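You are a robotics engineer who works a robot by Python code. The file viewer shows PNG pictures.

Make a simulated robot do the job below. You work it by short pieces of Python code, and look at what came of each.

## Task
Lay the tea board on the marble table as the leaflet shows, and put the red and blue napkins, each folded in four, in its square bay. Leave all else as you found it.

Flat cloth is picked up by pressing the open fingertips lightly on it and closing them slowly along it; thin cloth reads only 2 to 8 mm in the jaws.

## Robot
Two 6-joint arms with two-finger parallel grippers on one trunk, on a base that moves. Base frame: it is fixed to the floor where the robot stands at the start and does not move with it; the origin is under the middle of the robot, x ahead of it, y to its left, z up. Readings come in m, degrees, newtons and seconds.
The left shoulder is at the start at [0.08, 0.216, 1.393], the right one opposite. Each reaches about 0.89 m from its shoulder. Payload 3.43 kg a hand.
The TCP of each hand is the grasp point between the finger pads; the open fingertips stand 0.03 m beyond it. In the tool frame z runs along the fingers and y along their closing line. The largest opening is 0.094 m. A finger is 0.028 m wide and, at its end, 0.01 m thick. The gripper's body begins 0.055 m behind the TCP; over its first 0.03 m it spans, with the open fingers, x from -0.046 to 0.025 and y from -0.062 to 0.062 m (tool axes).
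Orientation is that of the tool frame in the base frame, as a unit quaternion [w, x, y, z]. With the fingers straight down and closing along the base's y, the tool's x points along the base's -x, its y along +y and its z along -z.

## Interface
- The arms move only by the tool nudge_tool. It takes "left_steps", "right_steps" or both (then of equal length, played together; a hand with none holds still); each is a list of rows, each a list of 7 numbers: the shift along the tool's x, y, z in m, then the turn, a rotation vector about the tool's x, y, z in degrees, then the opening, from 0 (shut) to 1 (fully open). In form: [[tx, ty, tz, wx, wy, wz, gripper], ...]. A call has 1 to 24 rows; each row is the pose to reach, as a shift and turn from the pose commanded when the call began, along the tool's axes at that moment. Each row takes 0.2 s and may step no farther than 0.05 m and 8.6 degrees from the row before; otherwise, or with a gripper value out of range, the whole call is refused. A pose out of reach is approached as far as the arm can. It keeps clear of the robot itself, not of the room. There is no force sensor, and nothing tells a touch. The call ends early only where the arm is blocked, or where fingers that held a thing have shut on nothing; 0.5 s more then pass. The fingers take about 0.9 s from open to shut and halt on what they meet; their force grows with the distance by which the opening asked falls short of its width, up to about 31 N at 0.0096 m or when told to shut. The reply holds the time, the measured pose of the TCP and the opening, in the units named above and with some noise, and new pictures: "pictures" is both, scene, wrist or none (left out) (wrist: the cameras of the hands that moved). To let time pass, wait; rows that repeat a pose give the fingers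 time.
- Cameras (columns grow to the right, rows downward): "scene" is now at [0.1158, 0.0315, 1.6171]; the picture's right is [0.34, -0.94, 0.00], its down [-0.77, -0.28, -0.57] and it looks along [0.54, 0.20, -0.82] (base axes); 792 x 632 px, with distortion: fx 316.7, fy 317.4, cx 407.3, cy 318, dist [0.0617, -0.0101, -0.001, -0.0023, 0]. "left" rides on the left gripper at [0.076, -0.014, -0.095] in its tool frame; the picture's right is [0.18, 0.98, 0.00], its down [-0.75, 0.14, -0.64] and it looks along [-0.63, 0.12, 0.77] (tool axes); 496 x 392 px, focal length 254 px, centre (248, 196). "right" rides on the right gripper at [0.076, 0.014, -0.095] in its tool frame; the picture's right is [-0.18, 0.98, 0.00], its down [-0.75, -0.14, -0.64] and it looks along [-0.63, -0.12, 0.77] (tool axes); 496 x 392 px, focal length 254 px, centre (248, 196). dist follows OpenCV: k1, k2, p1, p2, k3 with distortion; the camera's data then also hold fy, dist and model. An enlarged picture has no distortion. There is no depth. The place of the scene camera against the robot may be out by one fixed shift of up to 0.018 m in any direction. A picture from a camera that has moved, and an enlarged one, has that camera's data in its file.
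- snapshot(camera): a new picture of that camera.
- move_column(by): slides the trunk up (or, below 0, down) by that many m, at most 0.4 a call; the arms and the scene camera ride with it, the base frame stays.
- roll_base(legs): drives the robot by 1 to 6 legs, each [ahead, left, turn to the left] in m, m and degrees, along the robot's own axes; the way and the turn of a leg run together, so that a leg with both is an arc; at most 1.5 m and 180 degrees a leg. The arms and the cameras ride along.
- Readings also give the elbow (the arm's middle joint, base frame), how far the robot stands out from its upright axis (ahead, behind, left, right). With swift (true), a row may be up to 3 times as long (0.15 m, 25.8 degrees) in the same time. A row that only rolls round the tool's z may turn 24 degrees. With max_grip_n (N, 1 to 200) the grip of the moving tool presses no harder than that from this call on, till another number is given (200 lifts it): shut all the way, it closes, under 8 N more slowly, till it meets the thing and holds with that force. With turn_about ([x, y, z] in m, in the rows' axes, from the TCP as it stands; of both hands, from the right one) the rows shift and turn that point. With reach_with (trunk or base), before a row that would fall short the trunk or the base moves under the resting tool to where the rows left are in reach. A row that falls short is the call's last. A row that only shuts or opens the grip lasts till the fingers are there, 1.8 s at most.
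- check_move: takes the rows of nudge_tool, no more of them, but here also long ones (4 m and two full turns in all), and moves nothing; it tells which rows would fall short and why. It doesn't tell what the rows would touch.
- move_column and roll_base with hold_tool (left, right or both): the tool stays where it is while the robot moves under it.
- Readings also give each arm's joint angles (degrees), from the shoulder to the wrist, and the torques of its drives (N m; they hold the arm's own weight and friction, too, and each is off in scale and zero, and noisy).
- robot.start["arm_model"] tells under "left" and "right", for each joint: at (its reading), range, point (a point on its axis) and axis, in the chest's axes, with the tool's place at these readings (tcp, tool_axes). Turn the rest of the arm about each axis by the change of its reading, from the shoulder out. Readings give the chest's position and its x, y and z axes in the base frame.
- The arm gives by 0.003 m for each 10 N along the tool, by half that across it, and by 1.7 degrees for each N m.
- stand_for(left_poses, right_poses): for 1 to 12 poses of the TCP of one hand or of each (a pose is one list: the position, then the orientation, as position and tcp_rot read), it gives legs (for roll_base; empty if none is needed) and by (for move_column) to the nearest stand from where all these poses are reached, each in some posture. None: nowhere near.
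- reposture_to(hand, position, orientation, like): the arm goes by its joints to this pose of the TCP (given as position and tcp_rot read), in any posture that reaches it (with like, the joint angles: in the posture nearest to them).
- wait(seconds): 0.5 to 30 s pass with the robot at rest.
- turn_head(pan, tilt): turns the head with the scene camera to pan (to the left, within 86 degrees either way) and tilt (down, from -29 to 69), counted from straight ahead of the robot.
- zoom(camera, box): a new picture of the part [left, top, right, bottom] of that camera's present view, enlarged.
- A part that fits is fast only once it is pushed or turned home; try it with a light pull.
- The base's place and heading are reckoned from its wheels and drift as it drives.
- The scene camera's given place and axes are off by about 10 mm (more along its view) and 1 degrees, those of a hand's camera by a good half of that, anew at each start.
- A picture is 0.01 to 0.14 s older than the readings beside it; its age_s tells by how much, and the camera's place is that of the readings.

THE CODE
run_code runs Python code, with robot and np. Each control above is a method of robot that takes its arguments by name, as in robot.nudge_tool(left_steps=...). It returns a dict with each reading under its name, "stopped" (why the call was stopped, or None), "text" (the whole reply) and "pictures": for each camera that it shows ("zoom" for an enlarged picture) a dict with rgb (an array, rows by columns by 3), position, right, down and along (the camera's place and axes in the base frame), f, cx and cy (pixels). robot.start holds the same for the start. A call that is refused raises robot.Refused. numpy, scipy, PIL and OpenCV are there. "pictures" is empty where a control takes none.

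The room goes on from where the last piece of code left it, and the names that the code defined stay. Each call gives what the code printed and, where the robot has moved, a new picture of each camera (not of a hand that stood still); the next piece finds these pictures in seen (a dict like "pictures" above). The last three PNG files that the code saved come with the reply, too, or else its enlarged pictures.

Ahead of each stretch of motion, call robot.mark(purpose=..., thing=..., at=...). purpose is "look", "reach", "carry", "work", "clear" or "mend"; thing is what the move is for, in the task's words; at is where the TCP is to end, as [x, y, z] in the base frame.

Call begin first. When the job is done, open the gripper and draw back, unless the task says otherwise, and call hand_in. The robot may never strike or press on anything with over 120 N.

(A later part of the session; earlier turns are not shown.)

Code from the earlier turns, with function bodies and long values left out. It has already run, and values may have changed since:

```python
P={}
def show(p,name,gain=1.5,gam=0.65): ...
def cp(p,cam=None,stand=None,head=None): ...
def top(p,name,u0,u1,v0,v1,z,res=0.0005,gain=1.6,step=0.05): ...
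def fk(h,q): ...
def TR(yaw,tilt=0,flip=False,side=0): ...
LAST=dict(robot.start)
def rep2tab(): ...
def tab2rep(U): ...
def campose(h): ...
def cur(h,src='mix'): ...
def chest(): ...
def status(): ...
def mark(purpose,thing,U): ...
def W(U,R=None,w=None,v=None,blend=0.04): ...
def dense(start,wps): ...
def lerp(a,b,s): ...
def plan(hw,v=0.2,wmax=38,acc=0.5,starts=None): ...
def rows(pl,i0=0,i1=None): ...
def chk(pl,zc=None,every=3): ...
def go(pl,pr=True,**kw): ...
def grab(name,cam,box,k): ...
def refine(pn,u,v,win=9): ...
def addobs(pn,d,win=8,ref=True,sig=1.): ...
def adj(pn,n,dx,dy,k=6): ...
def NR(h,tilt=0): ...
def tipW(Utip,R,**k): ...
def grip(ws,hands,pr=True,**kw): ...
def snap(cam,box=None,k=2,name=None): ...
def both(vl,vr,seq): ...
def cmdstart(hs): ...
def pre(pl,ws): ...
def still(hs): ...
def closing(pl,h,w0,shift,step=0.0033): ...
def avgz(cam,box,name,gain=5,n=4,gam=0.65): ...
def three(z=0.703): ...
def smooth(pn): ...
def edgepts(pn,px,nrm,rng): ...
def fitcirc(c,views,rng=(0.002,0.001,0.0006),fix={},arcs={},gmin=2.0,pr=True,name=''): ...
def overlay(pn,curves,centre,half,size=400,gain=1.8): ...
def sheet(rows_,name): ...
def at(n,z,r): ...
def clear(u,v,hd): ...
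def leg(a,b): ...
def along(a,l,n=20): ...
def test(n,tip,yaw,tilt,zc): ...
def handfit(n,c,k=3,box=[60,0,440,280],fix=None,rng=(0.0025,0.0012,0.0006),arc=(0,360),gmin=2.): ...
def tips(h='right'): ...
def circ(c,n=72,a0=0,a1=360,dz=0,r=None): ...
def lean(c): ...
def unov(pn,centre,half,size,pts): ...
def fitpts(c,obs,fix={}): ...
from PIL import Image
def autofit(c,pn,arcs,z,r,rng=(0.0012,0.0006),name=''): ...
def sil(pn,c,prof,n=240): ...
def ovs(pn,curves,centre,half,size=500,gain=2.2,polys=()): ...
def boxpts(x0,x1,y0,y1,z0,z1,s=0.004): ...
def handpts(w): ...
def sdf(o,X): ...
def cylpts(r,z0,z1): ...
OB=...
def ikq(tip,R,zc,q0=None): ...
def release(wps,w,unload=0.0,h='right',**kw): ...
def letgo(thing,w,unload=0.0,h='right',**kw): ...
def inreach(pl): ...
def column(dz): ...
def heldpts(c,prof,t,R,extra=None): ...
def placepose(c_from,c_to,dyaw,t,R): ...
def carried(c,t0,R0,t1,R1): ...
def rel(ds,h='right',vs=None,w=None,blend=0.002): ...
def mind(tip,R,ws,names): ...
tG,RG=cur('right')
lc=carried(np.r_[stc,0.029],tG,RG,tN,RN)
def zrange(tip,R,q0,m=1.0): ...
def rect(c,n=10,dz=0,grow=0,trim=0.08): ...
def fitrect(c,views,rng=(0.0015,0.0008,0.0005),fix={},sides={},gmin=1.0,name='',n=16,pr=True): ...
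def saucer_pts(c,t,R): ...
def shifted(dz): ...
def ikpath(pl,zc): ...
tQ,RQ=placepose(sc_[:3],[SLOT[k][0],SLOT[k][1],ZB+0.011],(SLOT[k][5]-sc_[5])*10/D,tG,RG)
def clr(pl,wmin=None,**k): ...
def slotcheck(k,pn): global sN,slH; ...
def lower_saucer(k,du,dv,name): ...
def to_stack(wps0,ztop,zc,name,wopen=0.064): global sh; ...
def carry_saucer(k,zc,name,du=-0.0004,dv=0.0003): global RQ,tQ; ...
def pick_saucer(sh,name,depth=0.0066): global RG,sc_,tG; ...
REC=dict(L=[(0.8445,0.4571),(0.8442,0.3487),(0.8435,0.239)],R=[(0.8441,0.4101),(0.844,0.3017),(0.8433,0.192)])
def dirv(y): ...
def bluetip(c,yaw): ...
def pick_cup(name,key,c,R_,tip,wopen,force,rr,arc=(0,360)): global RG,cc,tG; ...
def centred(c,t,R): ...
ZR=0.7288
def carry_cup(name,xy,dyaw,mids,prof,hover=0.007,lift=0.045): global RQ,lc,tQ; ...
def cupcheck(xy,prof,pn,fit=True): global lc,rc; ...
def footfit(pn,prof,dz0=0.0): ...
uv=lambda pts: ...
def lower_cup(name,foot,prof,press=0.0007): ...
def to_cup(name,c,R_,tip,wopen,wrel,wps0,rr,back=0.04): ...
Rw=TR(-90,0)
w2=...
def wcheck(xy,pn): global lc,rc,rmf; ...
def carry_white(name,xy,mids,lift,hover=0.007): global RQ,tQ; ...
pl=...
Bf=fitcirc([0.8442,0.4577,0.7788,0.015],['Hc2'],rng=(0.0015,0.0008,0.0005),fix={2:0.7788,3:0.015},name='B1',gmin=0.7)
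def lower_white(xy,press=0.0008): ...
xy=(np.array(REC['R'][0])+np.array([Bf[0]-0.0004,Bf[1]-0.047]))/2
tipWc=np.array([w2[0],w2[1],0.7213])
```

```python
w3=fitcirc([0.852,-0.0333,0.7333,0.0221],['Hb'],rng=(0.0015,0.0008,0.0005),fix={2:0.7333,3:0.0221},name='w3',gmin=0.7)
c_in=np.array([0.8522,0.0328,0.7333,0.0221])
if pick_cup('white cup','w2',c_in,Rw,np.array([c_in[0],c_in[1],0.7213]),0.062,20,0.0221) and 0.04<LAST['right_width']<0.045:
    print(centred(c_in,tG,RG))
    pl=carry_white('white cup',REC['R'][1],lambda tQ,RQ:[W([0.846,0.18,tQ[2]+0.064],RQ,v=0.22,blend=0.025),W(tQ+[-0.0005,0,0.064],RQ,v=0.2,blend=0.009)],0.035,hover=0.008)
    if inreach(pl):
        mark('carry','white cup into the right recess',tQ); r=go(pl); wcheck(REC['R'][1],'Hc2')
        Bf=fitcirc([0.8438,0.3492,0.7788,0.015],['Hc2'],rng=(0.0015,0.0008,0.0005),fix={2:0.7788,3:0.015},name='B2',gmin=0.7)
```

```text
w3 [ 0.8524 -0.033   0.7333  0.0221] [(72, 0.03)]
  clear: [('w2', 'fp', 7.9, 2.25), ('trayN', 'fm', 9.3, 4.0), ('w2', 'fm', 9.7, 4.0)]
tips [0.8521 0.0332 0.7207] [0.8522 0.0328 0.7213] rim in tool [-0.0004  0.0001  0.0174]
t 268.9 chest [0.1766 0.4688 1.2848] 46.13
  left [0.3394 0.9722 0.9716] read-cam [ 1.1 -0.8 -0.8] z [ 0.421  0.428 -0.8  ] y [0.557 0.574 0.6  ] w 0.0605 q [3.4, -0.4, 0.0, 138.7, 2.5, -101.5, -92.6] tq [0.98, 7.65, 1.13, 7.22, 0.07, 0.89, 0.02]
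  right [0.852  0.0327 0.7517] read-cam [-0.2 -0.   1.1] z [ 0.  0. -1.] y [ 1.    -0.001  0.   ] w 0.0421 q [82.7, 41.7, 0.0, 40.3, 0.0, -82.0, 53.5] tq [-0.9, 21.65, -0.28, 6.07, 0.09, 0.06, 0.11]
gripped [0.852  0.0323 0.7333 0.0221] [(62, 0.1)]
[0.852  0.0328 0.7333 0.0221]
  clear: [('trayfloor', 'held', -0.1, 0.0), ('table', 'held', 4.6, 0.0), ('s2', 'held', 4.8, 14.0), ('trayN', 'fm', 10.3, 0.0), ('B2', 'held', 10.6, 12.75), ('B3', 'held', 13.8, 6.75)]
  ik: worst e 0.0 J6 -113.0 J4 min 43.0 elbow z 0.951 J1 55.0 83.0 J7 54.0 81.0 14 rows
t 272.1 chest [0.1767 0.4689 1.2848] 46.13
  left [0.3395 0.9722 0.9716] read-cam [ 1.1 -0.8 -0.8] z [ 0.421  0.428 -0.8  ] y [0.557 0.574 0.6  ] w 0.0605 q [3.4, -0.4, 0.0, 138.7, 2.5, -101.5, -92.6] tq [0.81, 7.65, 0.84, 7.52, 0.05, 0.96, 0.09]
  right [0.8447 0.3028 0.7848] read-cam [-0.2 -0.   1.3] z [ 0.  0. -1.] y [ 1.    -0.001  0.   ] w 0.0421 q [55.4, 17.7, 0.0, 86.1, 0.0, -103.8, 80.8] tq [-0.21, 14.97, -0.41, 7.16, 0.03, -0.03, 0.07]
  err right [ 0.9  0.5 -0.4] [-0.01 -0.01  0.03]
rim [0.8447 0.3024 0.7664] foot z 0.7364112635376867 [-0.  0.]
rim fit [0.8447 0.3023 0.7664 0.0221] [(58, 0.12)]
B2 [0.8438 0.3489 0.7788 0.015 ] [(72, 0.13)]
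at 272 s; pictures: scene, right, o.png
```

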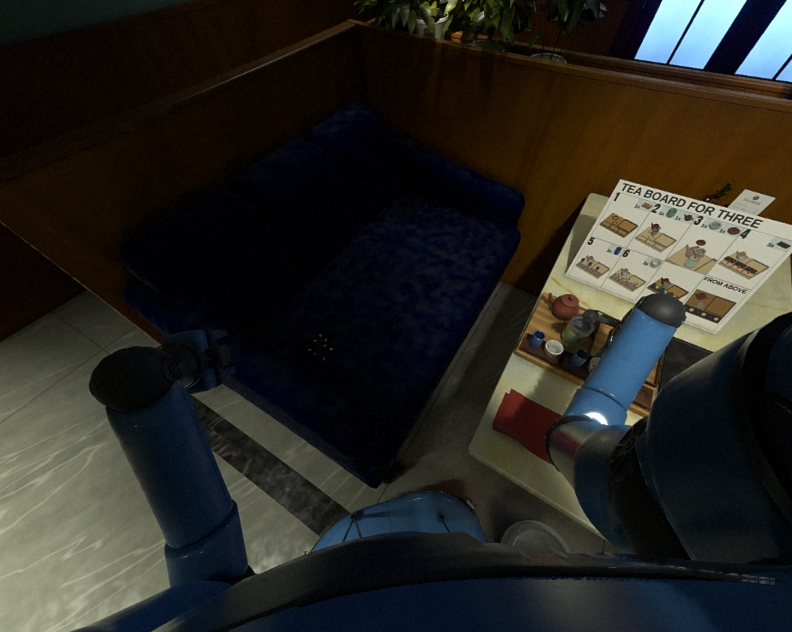

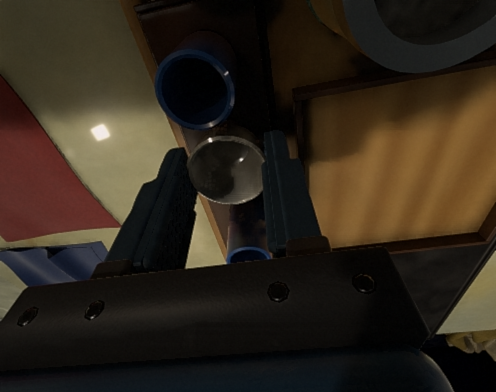

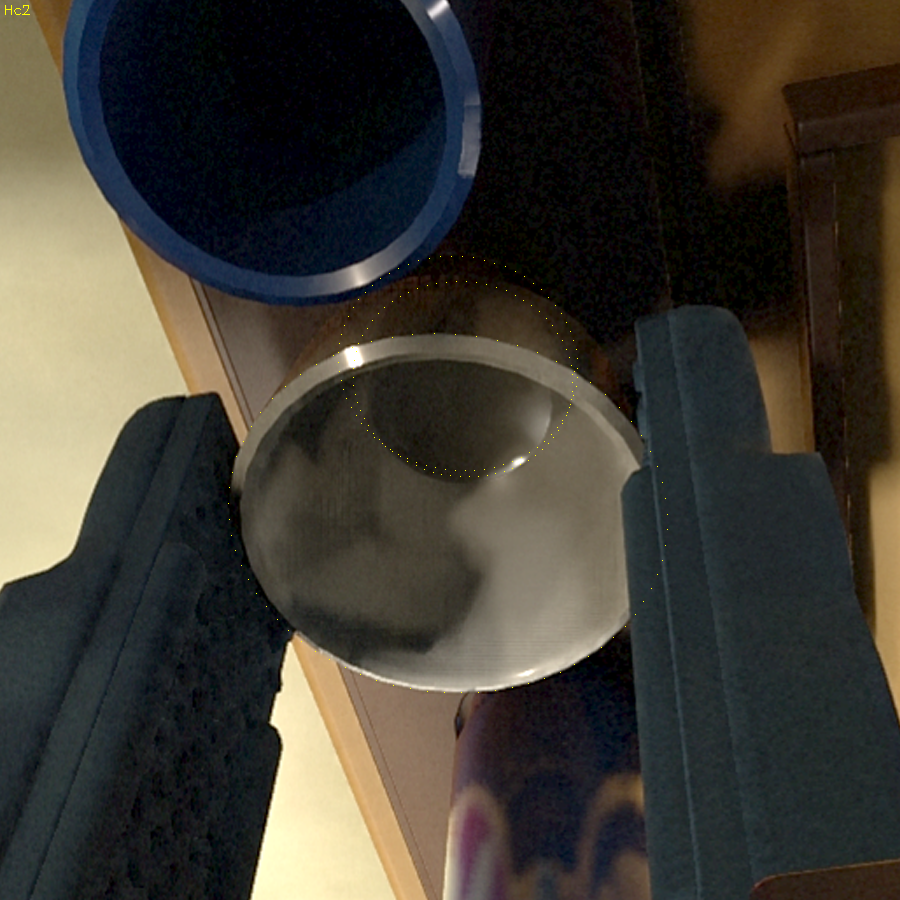

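```python
lower_white((0.8436,0.3019))
```

```text
shift [-0.0011 -0.0004  0.    ]
t 273.6 chest [0.1766 0.4689 1.2848] 46.13
  left [0.3395 0.9722 0.9716] read-cam [ 1.  -0.8 -0.8] z [ 0.421  0.428 -0.8  ] y [0.557 0.574 0.6  ] w 0.0605 q [3.4, -0.4, 0.0, 138.7, 2.5, -101.5, -92.6] tq [0.62, 7.75, 0.77, 7.79, 0.02, 0.91, 0.01]
  right [0.8437 0.3022 0.7769] read-cam [-0.4 -0.1  1.1] z [-0. -0. -1.] y [ 1.    -0.001 -0.   ] w 0.0421 q [55.5, 17.5, 0.0, 85.1, 0.0, -102.5, 80.7] tq [-0.28, 14.9, -0.29, 6.71, 0.03, 0.01, 0.09]
  err right [ 0.1 -0.2  0.5] [-0.01  0.02 -0.01]
rim [0.8437 0.3017 0.7585] foot z 0.728525045354653 [0. 0.]
rim fit [0.8437 0.3017 0.7585 0.0221] [(60, 0.14)]
at 274 s; pictures: scene, right, o.png
```

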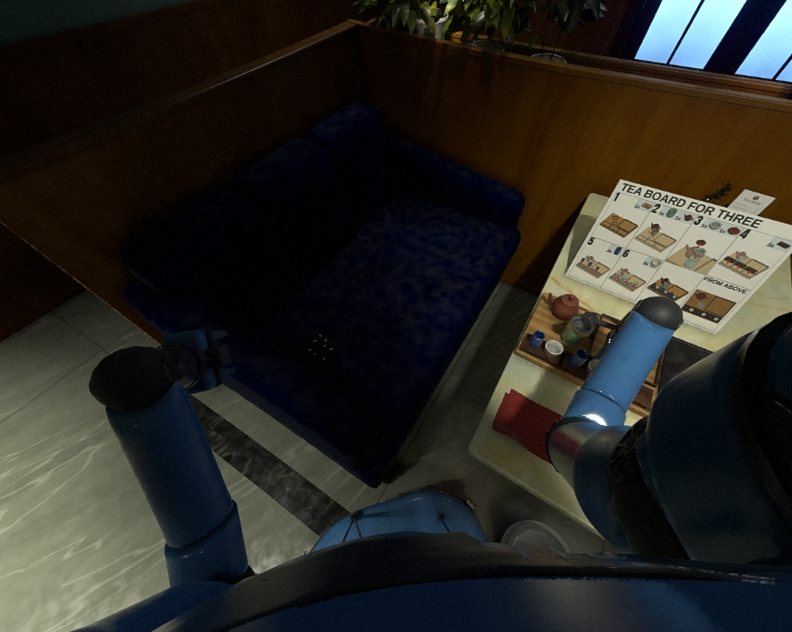

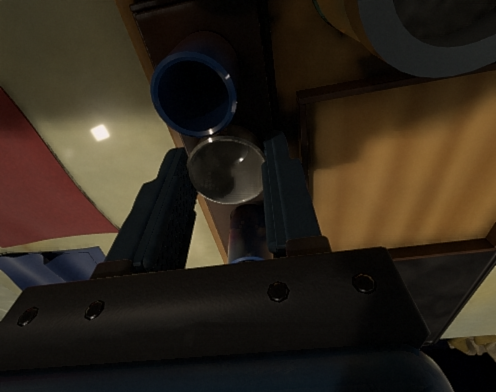

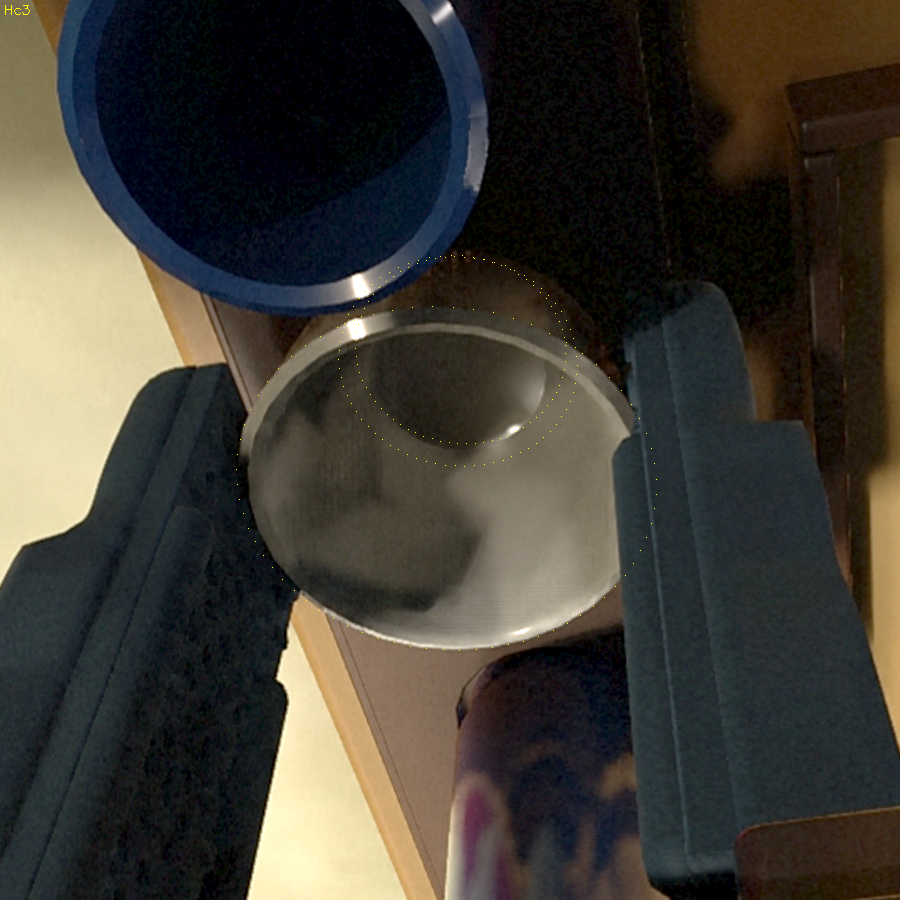

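```python
OB['W2']=('c',0.8437,0.3017,0.0221,ZR,0.7588)
Rw3=TR(-90,12); tipWc=np.array([w3[0],w3[1]-0.0025,0.7213])
print(zrange(tipWc,Rw3,[85,50,0,30,0,-80,50]))
cH=to_cup('white cup',w3,Rw3,tipWc,0.064,0.054,lambda tp,Rm:[tipW(tp+[0,0,0.05],Rm,w=0.054,v=0.15,blend=0.014),tipW([0.845,0.17,0.797],TR(-90,4),w=0.06,v=0.23,blend=0.04),tipW(tipWc+[0,0.02,0.055],Rw3,w=0.064,v=0.23,blend=0.015)],0.0221,back=0.032)
```

```text
(1.04, 1.29)
  clear: [('W2', 'fm', 4.8, 0.0), ('W2', 'fp', 5.0, 0.0), ('bayN', 'fp', 13.3, 0.0), ('bayL', 'fp', 13.4, 0.0), ('s2', 'fp', 14.4, 0.0), ('s2', 'fm', 14.4, 0.0)]
  ik: worst e 0.0 J6 -110.0 J4 min 43.0 elbow z 0.951 J1 55.0 84.0 J7 54.0 81.0 12 rows
t 277.0 chest [0.1766 0.4687 1.2848] 46.13
  left [0.3394 0.9721 0.9717] read-cam [ 1.1 -0.8 -0.9] z [ 0.421  0.428 -0.8  ] y [0.557 0.574 0.6  ] w 0.0605 q [3.4, -0.4, 0.0, 138.7, 2.5, -101.5, -92.6] tq [0.86, 7.8, 0.73, 7.48, 0.03, 0.89, 0.11]
  right [ 0.8512 -0.0229  0.7819] read-cam [-0.2  0.1  1.1] z [-0.    -0.208 -0.978] y [ 1.    -0.002  0.   ] w 0.063 q [83.7, 42.2, 0.0, 44.1, -9.7, -79.1, 53.7] tq [-0.1, 21.97, -0.32, 6.4, -0.18, 0.12, 0.07]
  err right [-1.2 -0.3 -0.1] [ 0.01 -0.01 -0.11]
white cup [ 0.8525 -0.0335  0.7333  0.0221] [(72, 0.07)]
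at 277 s; pictures: scene, right, o.png, z2.png
```

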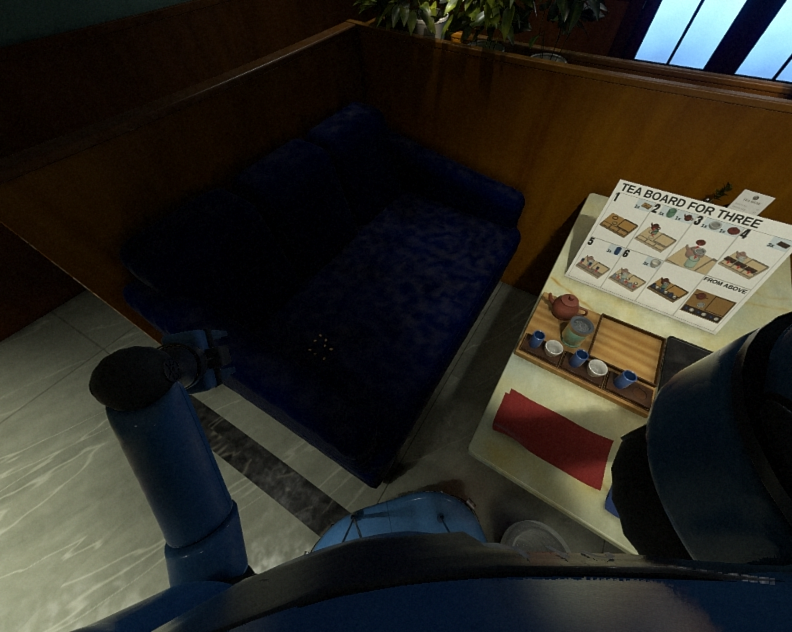

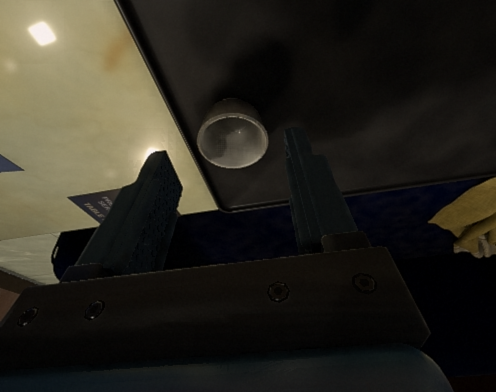

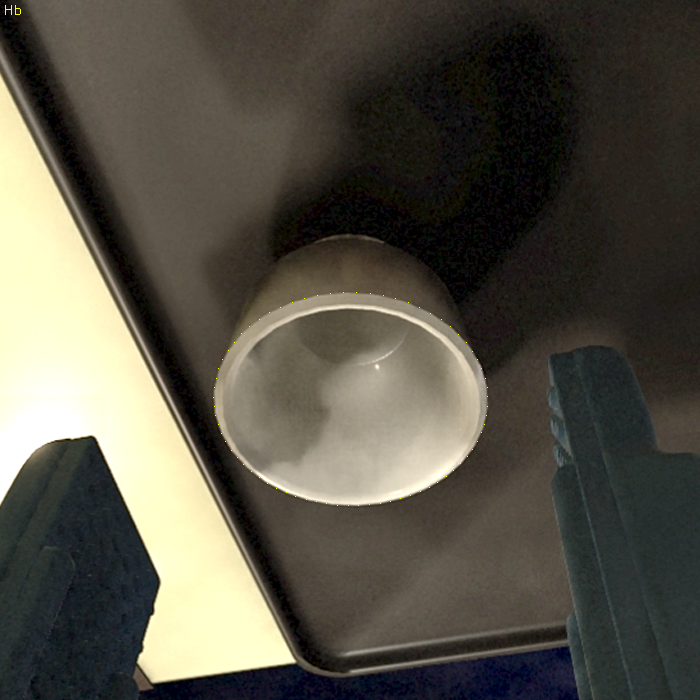

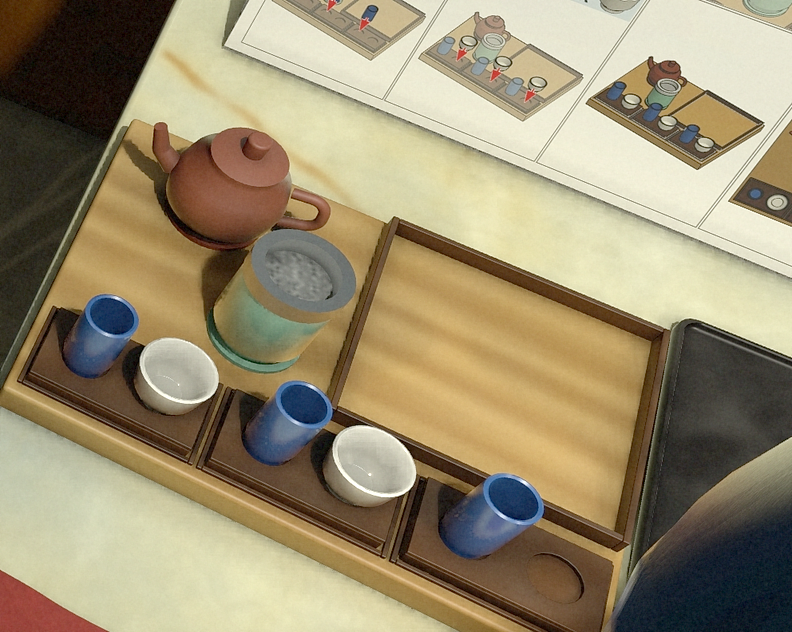

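```python
c_in=np.array([0.8524,-0.0333,0.7333,0.0221])
if pick_cup('white cup','w3',c_in,Rw3,np.array([c_in[0],c_in[1]-0.0025,0.7215]),0.062,20,0.0221) and 0.04<LAST['right_width']<0.045:
    print(centred(c_in,tG,RG))
    pl=carry_white('white cup',REC['R'][2],lambda tQ,RQ:[W(tQ+[0,-0.05,0.021],RQ,v=0.2,blend=0.02),W(tQ+[-0.0005,-0.003,0.018],RQ,v=0.1,blend=0.006)],0.04,hover=0.008)
    if inreach(pl):
        mark('carry','white cup into the right recess',tQ); r=go(pl); wcheck(REC['R'][2],'Hc2')
        Bf=fitcirc([0.8438,0.2395,0.7788,0.015],['Hc2'],rng=(0.0015,0.0008,0.0005),fix={2:0.7788,3:0.015},name='B3',gmin=0.7)
```

```text
clear: [('trayN', 'fm', 6.7, 4.0), ('w3', 'fp', 8.2, 2.25), ('w3', 'fm', 9.6, 4.0)]
tips [ 0.8518 -0.0357  0.7211] [ 0.8524 -0.0358  0.7215] rim in tool [-0.0002  0.0006  0.0176]
t 279.5 chest [0.1764 0.4689 1.2848] 46.13
  left [0.3393 0.9723 0.9716] read-cam [ 1.1 -0.8 -0.9] z [ 0.422  0.428 -0.8  ] y [0.557 0.574 0.601] w 0.0605 q [3.4, -0.4, 0.0, 138.7, 2.5, -101.5, -92.6] tq [0.79, 7.39, 0.74, 7.8, 0.05, 0.9, 0.05]
  right [ 0.8522 -0.0297  0.7505] read-cam [-0.2 -0.1  1.4] z [-0.001 -0.209 -0.978] y [ 1.    -0.002 -0.001] w 0.0421 q [84.2, 47.5, 0.0, 28.1, -10.2, -68.5, 55.2] tq [-0.34, 22.94, -0.27, 5.87, -0.09, 0.05, 0.07]
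gripped [ 0.8521 -0.0333  0.7333  0.0221] [(62, 0.08)]
[ 0.8522 -0.0333  0.7333  0.0221]
  clear: [('trayfloor', 'held', -0.1, 0.0), ('table', 'held', 4.6, 0.0), ('s3', 'held', 4.8, 10.0), ('trayN', 'fm', 7.4, 0.0), ('B3', 'held', 10.6, 10.0), ('trayfloor', 'fp', 14.9, 0.0), ('trayfloor', 'fm', 15.0, 0.0)]
  ik: worst e 0.0 J6 -99.0 J4 min 33.0 elbow z 0.957 J1 63.0 84.0 J7 54.0 71.0 10 rows
t 282.1 chest [0.1767 0.4687 1.2848] 46.13
  left [0.3395 0.972  0.9717] read-cam [ 1.1 -0.8 -0.9] z [ 0.421  0.428 -0.8  ] y [0.557 0.574 0.6  ] w 0.0605 q [3.4, -0.4, 0.0, 138.7, 2.5, -101.5, -92.6] tq [0.99, 7.64, 1.13, 7.56, 0.04, 0.86, 0.06]
  right [0.8434 0.1958 0.7848] read-cam [-0.2  0.   1.1] z [-0.001 -0.209 -0.978] y [ 1.    -0.002 -0.   ] w 0.0421 q [63.0, 19.9, 0.0, 82.2, -11.6, -98.4, 71.1] tq [0.1, 15.68, -0.35, 6.89, -0.18, 0.01, 0.04]
  err right [ 0.1 -0.   0.8] [ 0.   -0.02  0.01]
rim [0.8433 0.1922 0.7676] foot z 0.7375912753241518 [-0. -0.]
rim fit [0.8434 0.1921 0.7676 0.0221] [(64, 0.11)]
B3 [0.8443 0.2393 0.7788 0.015 ] [(71, 0.15)]
at 282 s; pictures: scene, right, o.png
```

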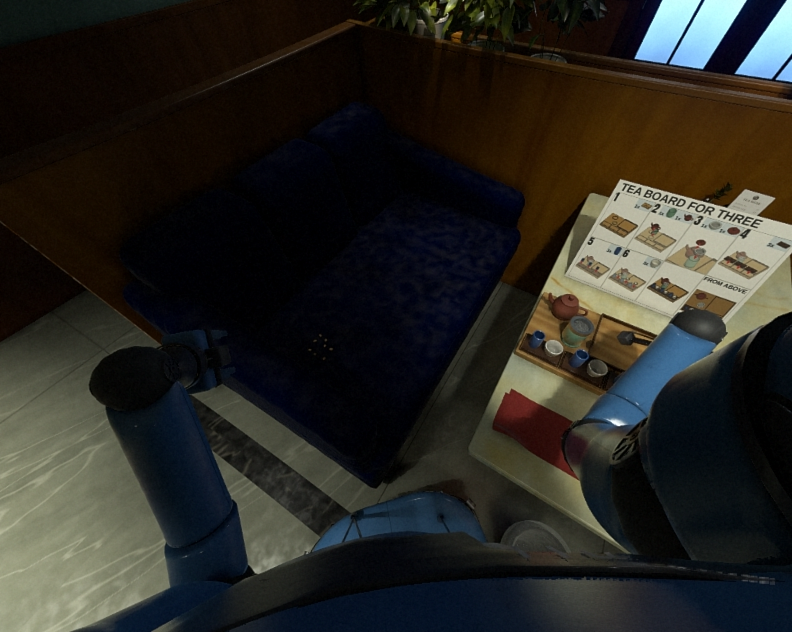

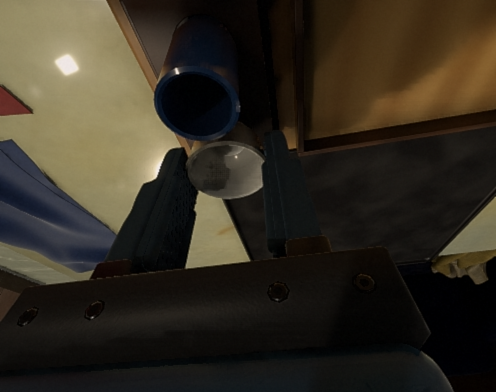

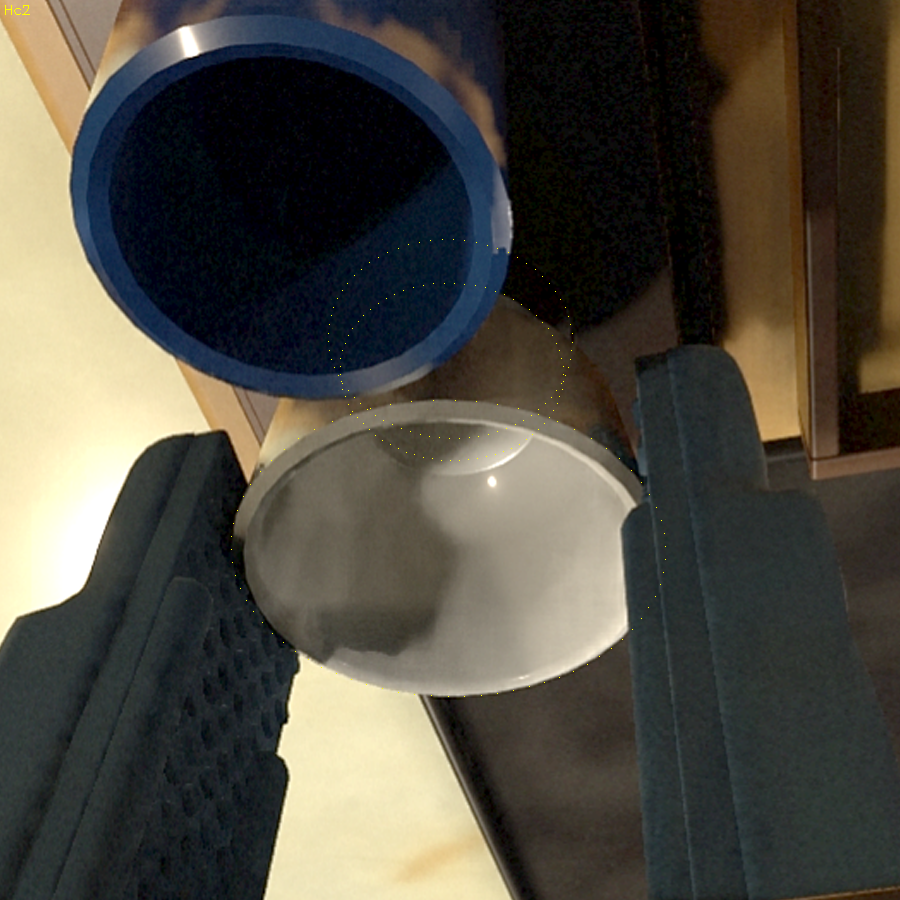

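```python
lower_white((0.8433,0.1922))
grab('HN','right',[0,60,200,300],3); show(P['HN'],'hn',gain=2)
```

```text
shift [-0.0001  0.0001  0.    ]
t 283.9 chest [0.1765 0.4689 1.2848] 46.13
  left [0.3394 0.9723 0.9716] read-cam [ 1.1 -0.9 -0.9] z [ 0.421  0.428 -0.8  ] y [0.557 0.574 0.6  ] w 0.0605 q [3.4, -0.4, 0.0, 138.7, 2.5, -101.5, -92.6] tq [1.01, 7.56, 0.64, 7.49, 0.08, 0.86, 0.06]
  right [0.843  0.1954 0.7757] read-cam [-0.1  0.2  1.2] z [-0.    -0.208 -0.978] y [ 1.    -0.002  0.   ] w 0.0421 q [63.1, 19.7, 0.0, 80.7, -11.6, -96.8, 71.4] tq [-0.15, 15.3, -0.32, 6.77, -0.26, -0.11, 0.07]
  err right [-0.3 -0.5  0.5] [ 0.   -0.03  0.01]
rim [0.8429 0.1918 0.7585] foot z 0.7284789879673694 [-0.1 -0. ]
rim fit [0.843  0.1917 0.7585 0.0221] [(60, 0.17)]
at 284 s; pictures: scene, right, o.png, hn.png
```

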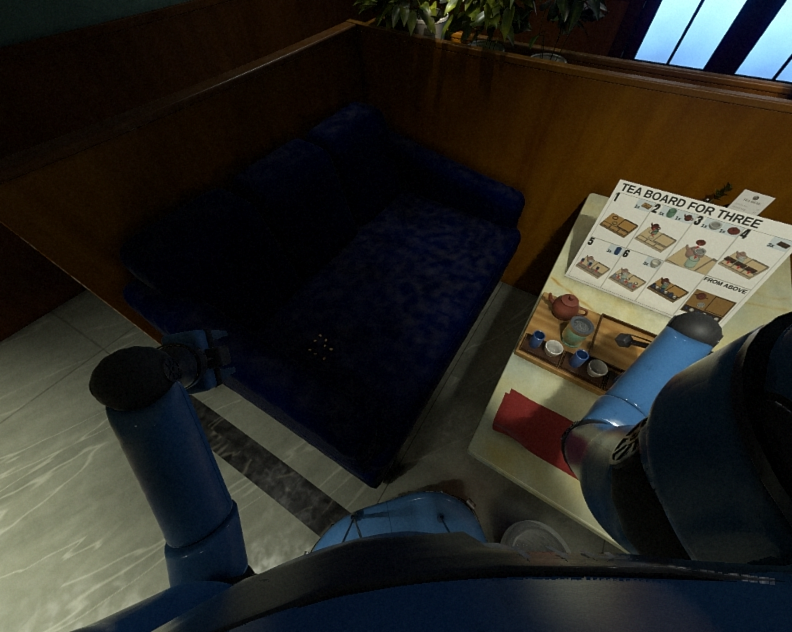

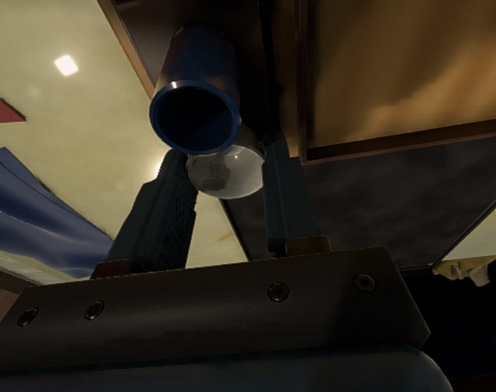

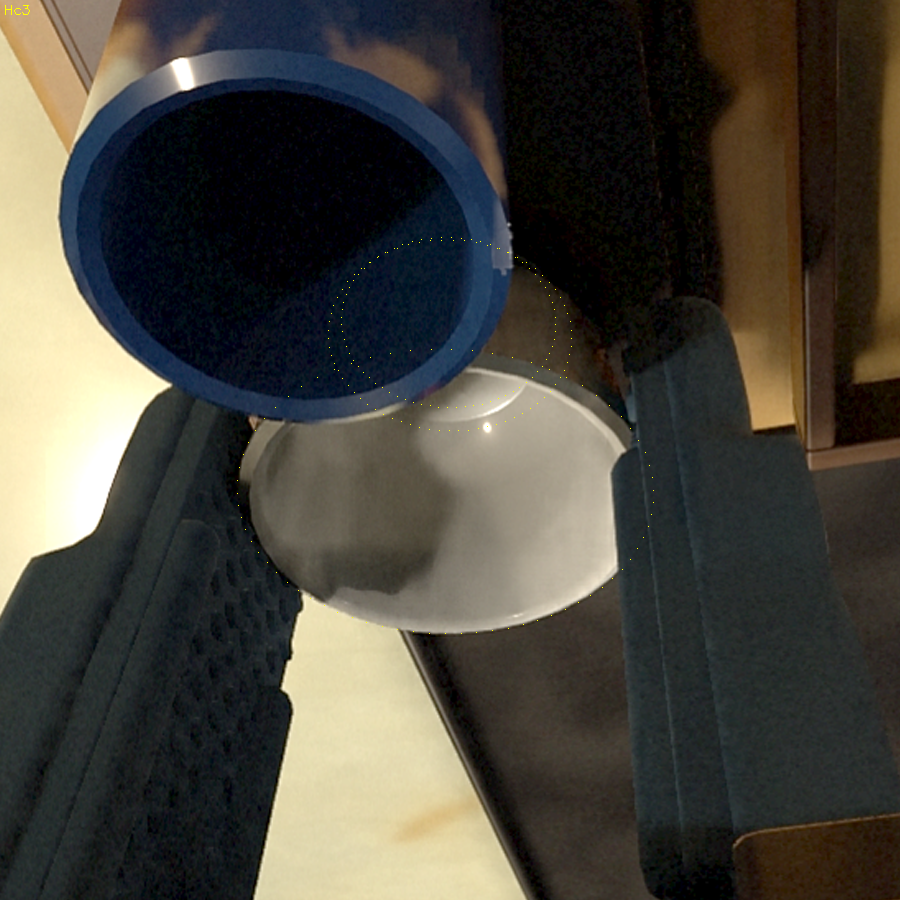

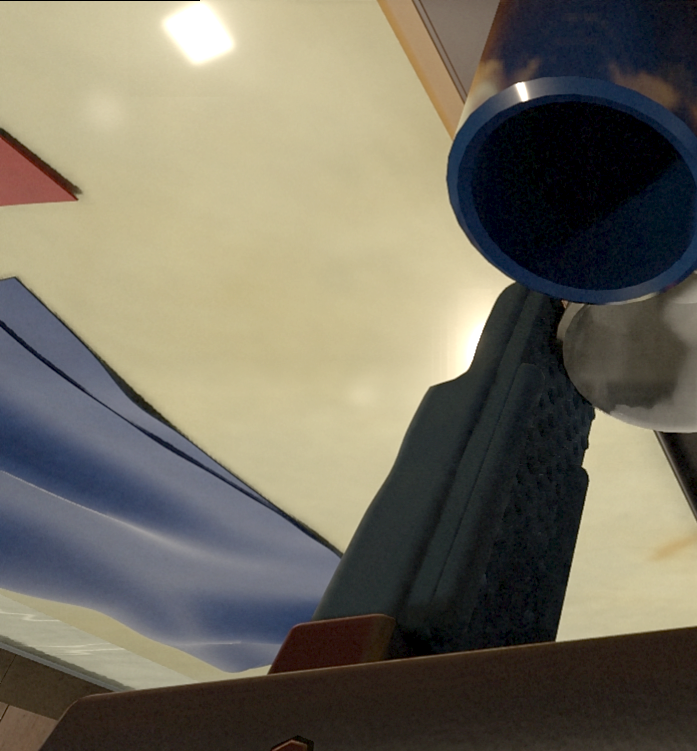

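```python
OB['W3']=('c',0.843,0.1917,0.0221,ZR,0.7588)
def zr2(tip,R,q0):
    ok=[]
    for zc in np.arange(1.10,1.62,0.01):
        q,e,el=ikq(tip,R,zc,q0)
        if e<0.0003 and abs(q[5])<=114 and 20<=q[3]<=146: ok.append((round(zc,2),q,el))
    return (ok[0][0],ok[-1][0],ok[0][1].tolist(),ok[0][2].tolist()) if ok else None
qq=[55,0,0,100,0,-100,-8]
for n,tip,R_ in (('red',(0.6425,0.342,0.70),TR(0,0)),('red up',(0.6425,0.342,0.83),TR(0,0)),('red hi',(0.70,0.3,0.89),TR(0,0)),('blue',(0.606,0.075,0.70),TR(0,0)),('blue up',(0.606,0.075,0.83),TR(0,0)),('over cups',(0.843,0.24,0.90),TR(0,0)),('over tray',(0.85,0.08,0.85),TR(0,0)),
    ('bay hi',(0.968,0.29,0.84),TR(0,0)),('bay hi s+',(0.968,0.27,0.83),TR(0,0,side=35)),('bay low s+',(0.968,0.203,0.733),TR(0,0,side=40)),('bay low s+30',(0.968,0.203,0.733),TR(0,0,side=30)),('bay low',(0.968,0.203,0.733),TR(0,0))):
    print(n,R_[:,2].round(2),zr2(tip,R_,qq))
print(robot.start['text'][:1500])
print([k for k in P if P[k].get('cam')=='scene'])
```

```text
red [ 0.  0. -1.] (1.2, 1.56, [54.0, -13.0, 0.0, 127.0, -0.0, -114.0, -8.0], [0.34, 0.383, 0.839])
red up [ 0.  0. -1.] (1.33, 1.61, [54.0, -13.0, 0.0, 127.0, -0.0, -114.0, -8.0], [0.34, 0.383, 0.969])
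red hi [ 0.  0. -1.] (1.4, 1.61, [60.0, -4.0, 0.0, 116.0, -0.0, -113.0, -14.0], [0.402, 0.373, 1.036])
blue [ 0.  0. -1.] (1.2, 1.5, [100.0, 5.0, 0.0, 109.0, -0.0, -114.0, -54.0], [0.427, 0.323, 0.842])
blue up [ 0.  0. -1.] (1.33, 1.61, [100.0, 5.0, 0.0, 109.0, -0.0, -114.0, -54.0], [0.427, 0.323, 0.972])
over cups [ 0.  0. -1.] (1.36, 1.61, [63.0, 22.0, 0.0, 92.0, -0.0, -114.0, -17.0], [0.551, 0.328, 1.038])
over tray [ 0.  0. -1.] (1.26, 1.49, [79.0, 36.0, 0.0, 78.0, -0.0, -114.0, -33.0], [0.593, 0.245, 0.99])
bay hi [ 0.  0. -1.] (1.21, 1.42, [55.0, 45.0, 0.0, 69.0, -0.0, -114.0, -9.0], [0.666, 0.335, 0.979])
bay hi s+ [ 0.    0.57 -0.82] (1.17, 1.28, [69.0, 53.0, 0.0, 51.0, 36.0, -114.0, -11.0], [0.675, 0.257, 0.981])
bay low s+ [ 0.    0.64 -0.77] None
bay low s+30 [ 0.    0.5  -0.87] (1.1, 1.14, [73.0, 59.0, 0.0, 36.0, 28.0, -107.0, -21.0], [0.682, 0.229, 0.945])
bay low [ 0.  0. -1.] (1.1, 1.28, [63.0, 49.0, 0.0, 63.0, -0.0, -111.0, -17.0], [0.671, 0.292, 0.888])
clock: 0.0
left_position: [0.4194, 0.2713, 0.9282]
left_tcp_rot: [0.003, 0.0, 1.0, 0.001]
left_width: 0.094
left_joint angles: [9.3, 0.5, 0.0, 115.0, 0.0, -115.1, -9.3]
left_joint torques: [1.02, 8.26, 0.62, 8.08, 0.05, 0.11, 0.06]
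left_elbow: [0.119, 0.222, 1.031]
right_position: [0.529, -0.0482, 0.9366]
right_tcp_rot: [0.0, 0.0, 1.0, 0.0]
right_width: 0.094
right_joint angles: [-20.4, 21.6, 0.0, 88.2, 0.0, -109.8, 20.4]
right_joint torques: [-0.14, 16.36, -0.31, 6.59, 0.05, -0.1, 0.08]
right_elbow: [0.237, -0.157, 1.069]
trunk travel left (down, up): [-0.724, 0.116]
robot x, y, heading: [0.0024, -0.0046, 0.2]
stands out: [0.58, 0.33, 0.33, 0.3]
chest position: [0.0003, 0.0001, 1.3925]
chest axes: [[1.0, 0.0, -0.0002], [0.0, 1.0, 0.0], [0.0002, 0.0, 1.0]]
head pan, tilt: [20.2, 55.0]
['sbin', 'S0m', 'S1m', 'S1f', 'S3m', 'c', 'S5m', 'S6f', 'S7m', 'S8f', 'S8m', 'S9m', 'S', 'z2', 'Z3', 'SB', 'SB2', 'SB3', 'LF']
at 284 s; pictures: none, as the robot has not moved
```

```python
grab('SN','scene',[470,370,660,530],5)
ims=[top(cp(n),None,0.5,0.75,-0.1,0.5,0.702,res=0.0004,gain=2.0,step=0.05) for n in ('S8f','S8m','S9m','SN')]
Image.fromarray(np.vstack(ims[:2])).save('t1.png'); Image.fromarray(np.vstack(ims[2:])).save('t2.png')
```

```text
at 284 s; pictures: t1.png, t2.png
```

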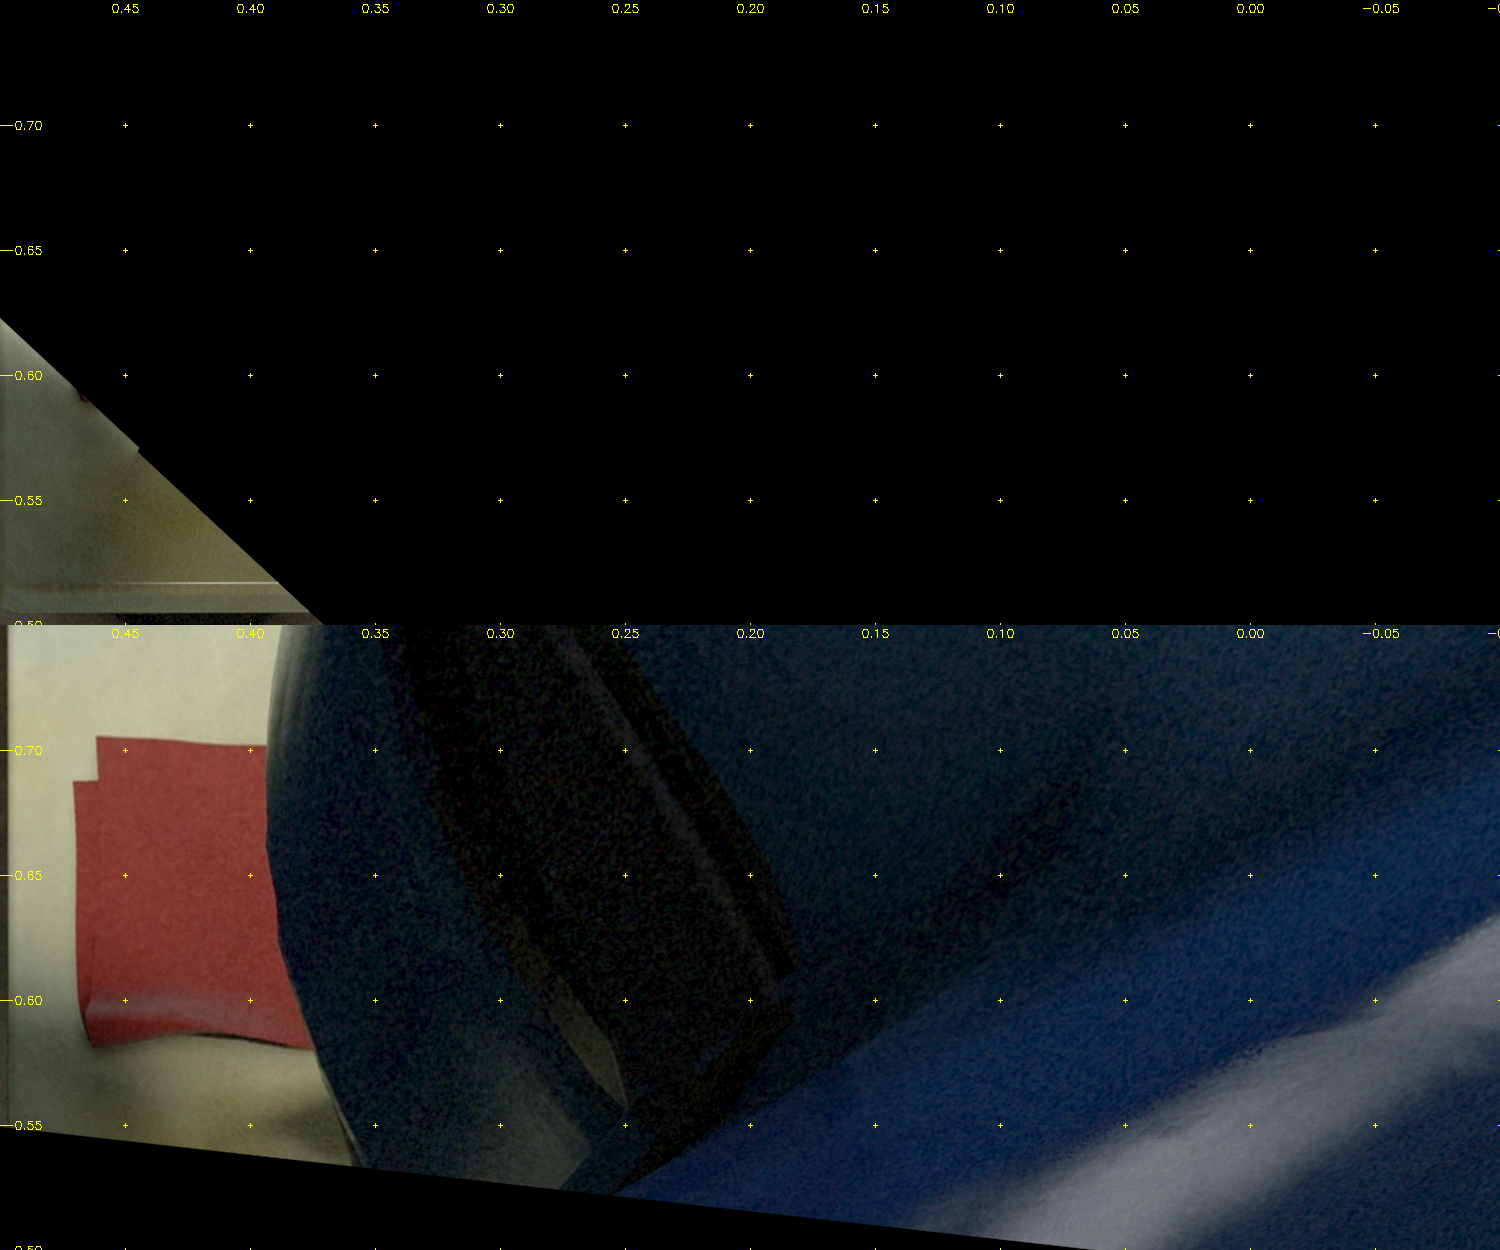

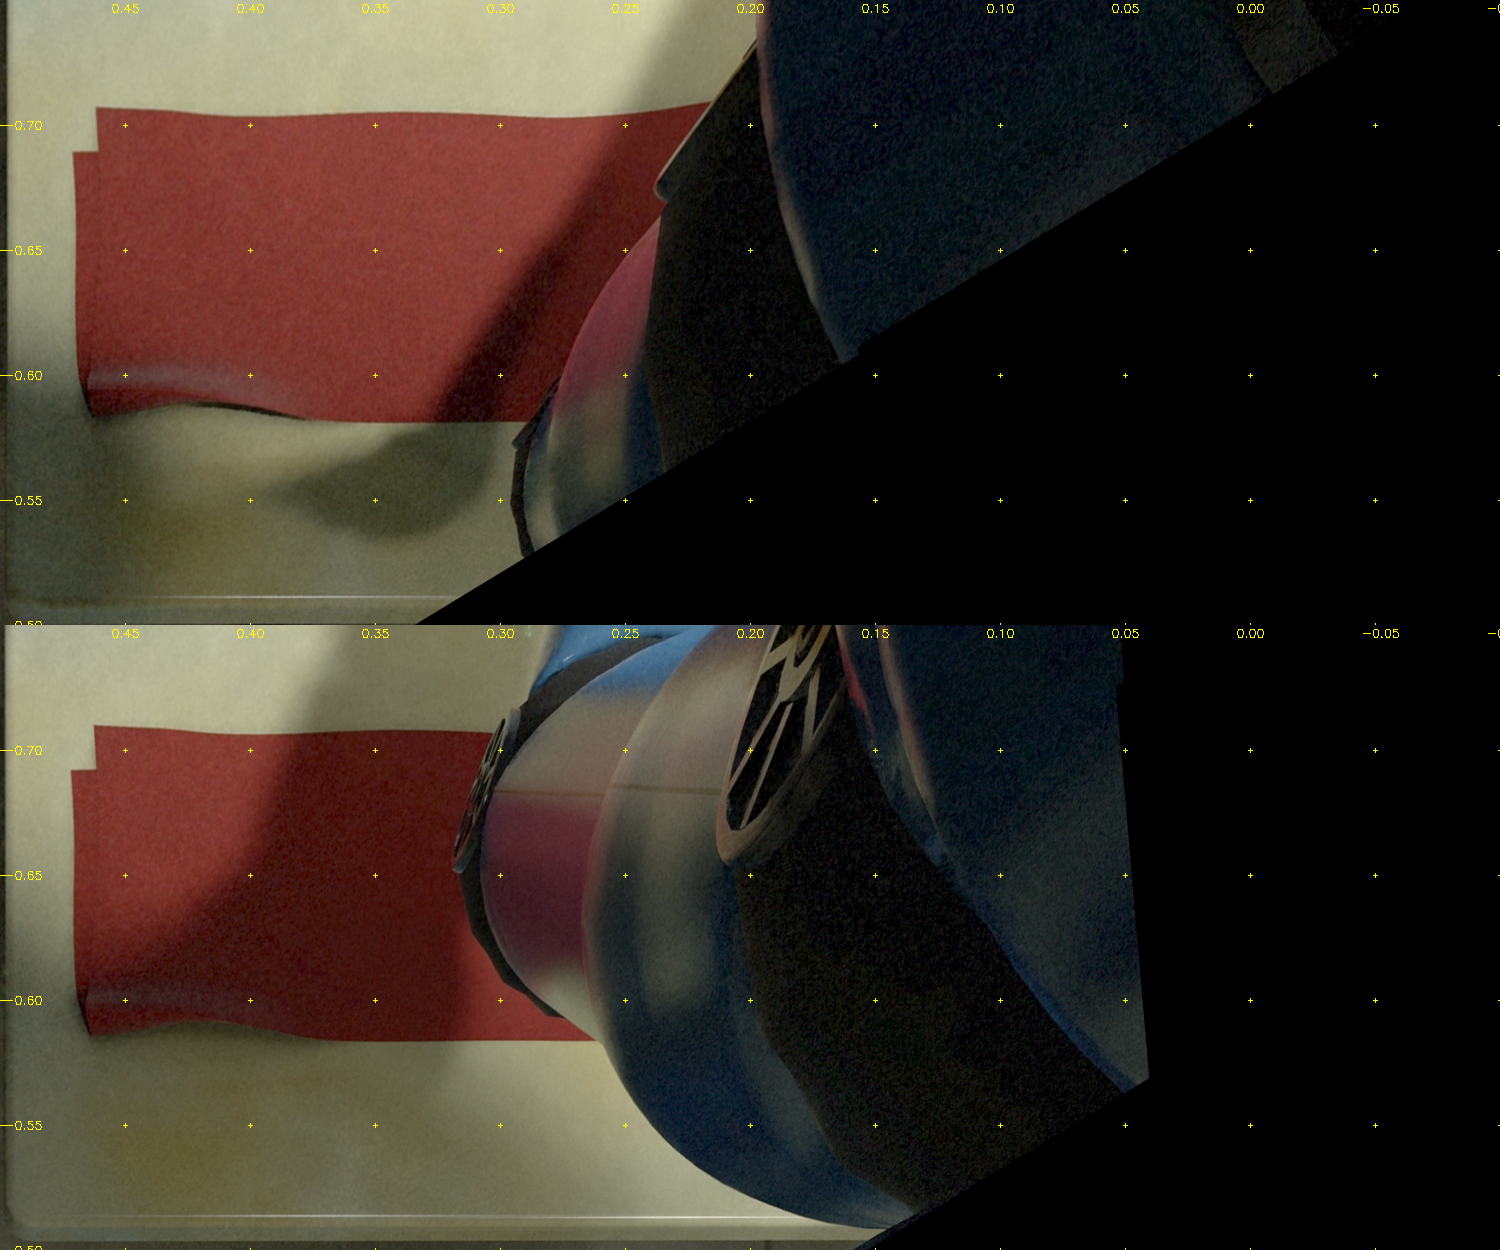

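```python
for n,tip,R_ in (('lay0',(1.025,0.242,0.83),TR(-90,0,side=25)),('lay0b',(1.025,0.242,0.83),TR(-90,0,side=15)),('lay1',(0.995,0.242,0.785),TR(-90,0,side=22)),('lay2',(0.932,0.242,0.735),TR(-90,0,side=20)),('lay2v',(0.932,0.242,0.735),TR(-90,0,side=10)),('red hi',(0.66,0.31,0.86),TR(0,0)),('mid',(0.76,0.28,0.90),TR(-30,0)),('mid2',(0.85,0.25,0.90),TR(-60,0,side=5))):
    print(n,R_[:,2].round(2),zr2(tip,R_,[60,20,0,90,0,-100,40]))
for s,w in ((20,0.004),(20,0.04),(15,0.04),(15,0.055)):
    print(s,w,mind((0.932,0.242,0.738),TR(-90,0,side=s),(w,),['B3','W3','W2','B2','bayN','board','green']))
print(OB['leaflet'])
top(cp('SB3'),None,0.8,0.9,0.25,0.5,0.73)
top(cp('S0m'),'t1',0.86,1.08,0.13,0.36,0.733,res=0.00025,gain=1.5,step=0.02);
```

```text
lay0 [ 0.42  0.   -0.91] (1.1, 1.44, [60.0, 45.0, 0.0, 83.0, 6.0, -104.0, 79.0], [0.663, 0.308, 0.872])
lay0b [ 0.26  0.   -0.97] (1.1, 1.39, [59.0, 52.0, 0.0, 72.0, 4.0, -110.0, 78.0], [0.689, 0.306, 0.908])
lay1 [ 0.37  0.   -0.93] (1.1, 1.42, [61.0, 39.0, 0.0, 87.0, 6.0, -105.0, 78.0], [0.638, 0.312, 0.844])
lay2 [ 0.34  0.   -0.94] (1.1, 1.43, [62.0, 28.0, 0.0, 98.0, 6.0, -107.0, 76.0], [0.584, 0.32, 0.799])
lay2v [ 0.17  0.   -0.98] (1.1, 1.4, [61.0, 35.0, 0.0, 89.0, 3.0, -114.0, 76.0], [0.615, 0.316, 0.823])
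red hi [ 0.  0. -1.] (1.37, 1.61, [60.0, -10.0, 0.0, 123.0, -0.0, -113.0, -14.0], [0.362, 0.383, 1.007])
mid [ 0.  0. -1.] (1.4, 1.61, [61.0, 7.0, 0.0, 107.0, -0.0, -113.0, 15.0], [0.463, 0.357, 1.044])
mid2 [ 0.08  0.04 -1.  ] (1.35, 1.61, [63.0, 21.0, 0.0, 96.0, 4.0, -113.0, 45.0], [0.545, 0.328, 1.025])
20 0.004 {'B3': 17.9, 'W3': 37.9, 'W2': 39.9, 'B2': 69.9, 'bayN': 22.3, 'board': 12.7, 'green': 53.3}
20 0.04 {'B3': 17.9, 'W3': 32.5, 'W2': 38.7, 'B2': 69.9, 'bayN': 8.3, 'board': 6.6, 'green': 53.3}
15 0.04 {'B3': 23.2, 'W3': 35.3, 'W2': 41.2, 'B2': 72.4, 'bayN': 10.1, 'board': 9.1, 'green': 54.5}
15 0.055 {'B3': 15.7, 'W3': 29.7, 'W2': 36.2, 'B2': 72.4, 'bayN': 2.6, 'board': 7.2, 'green': 54.5}
('b', 1.145, 1.3, 0.03, 0.5, 0.69, 1.0)
at 284 s; pictures: t1.png
```

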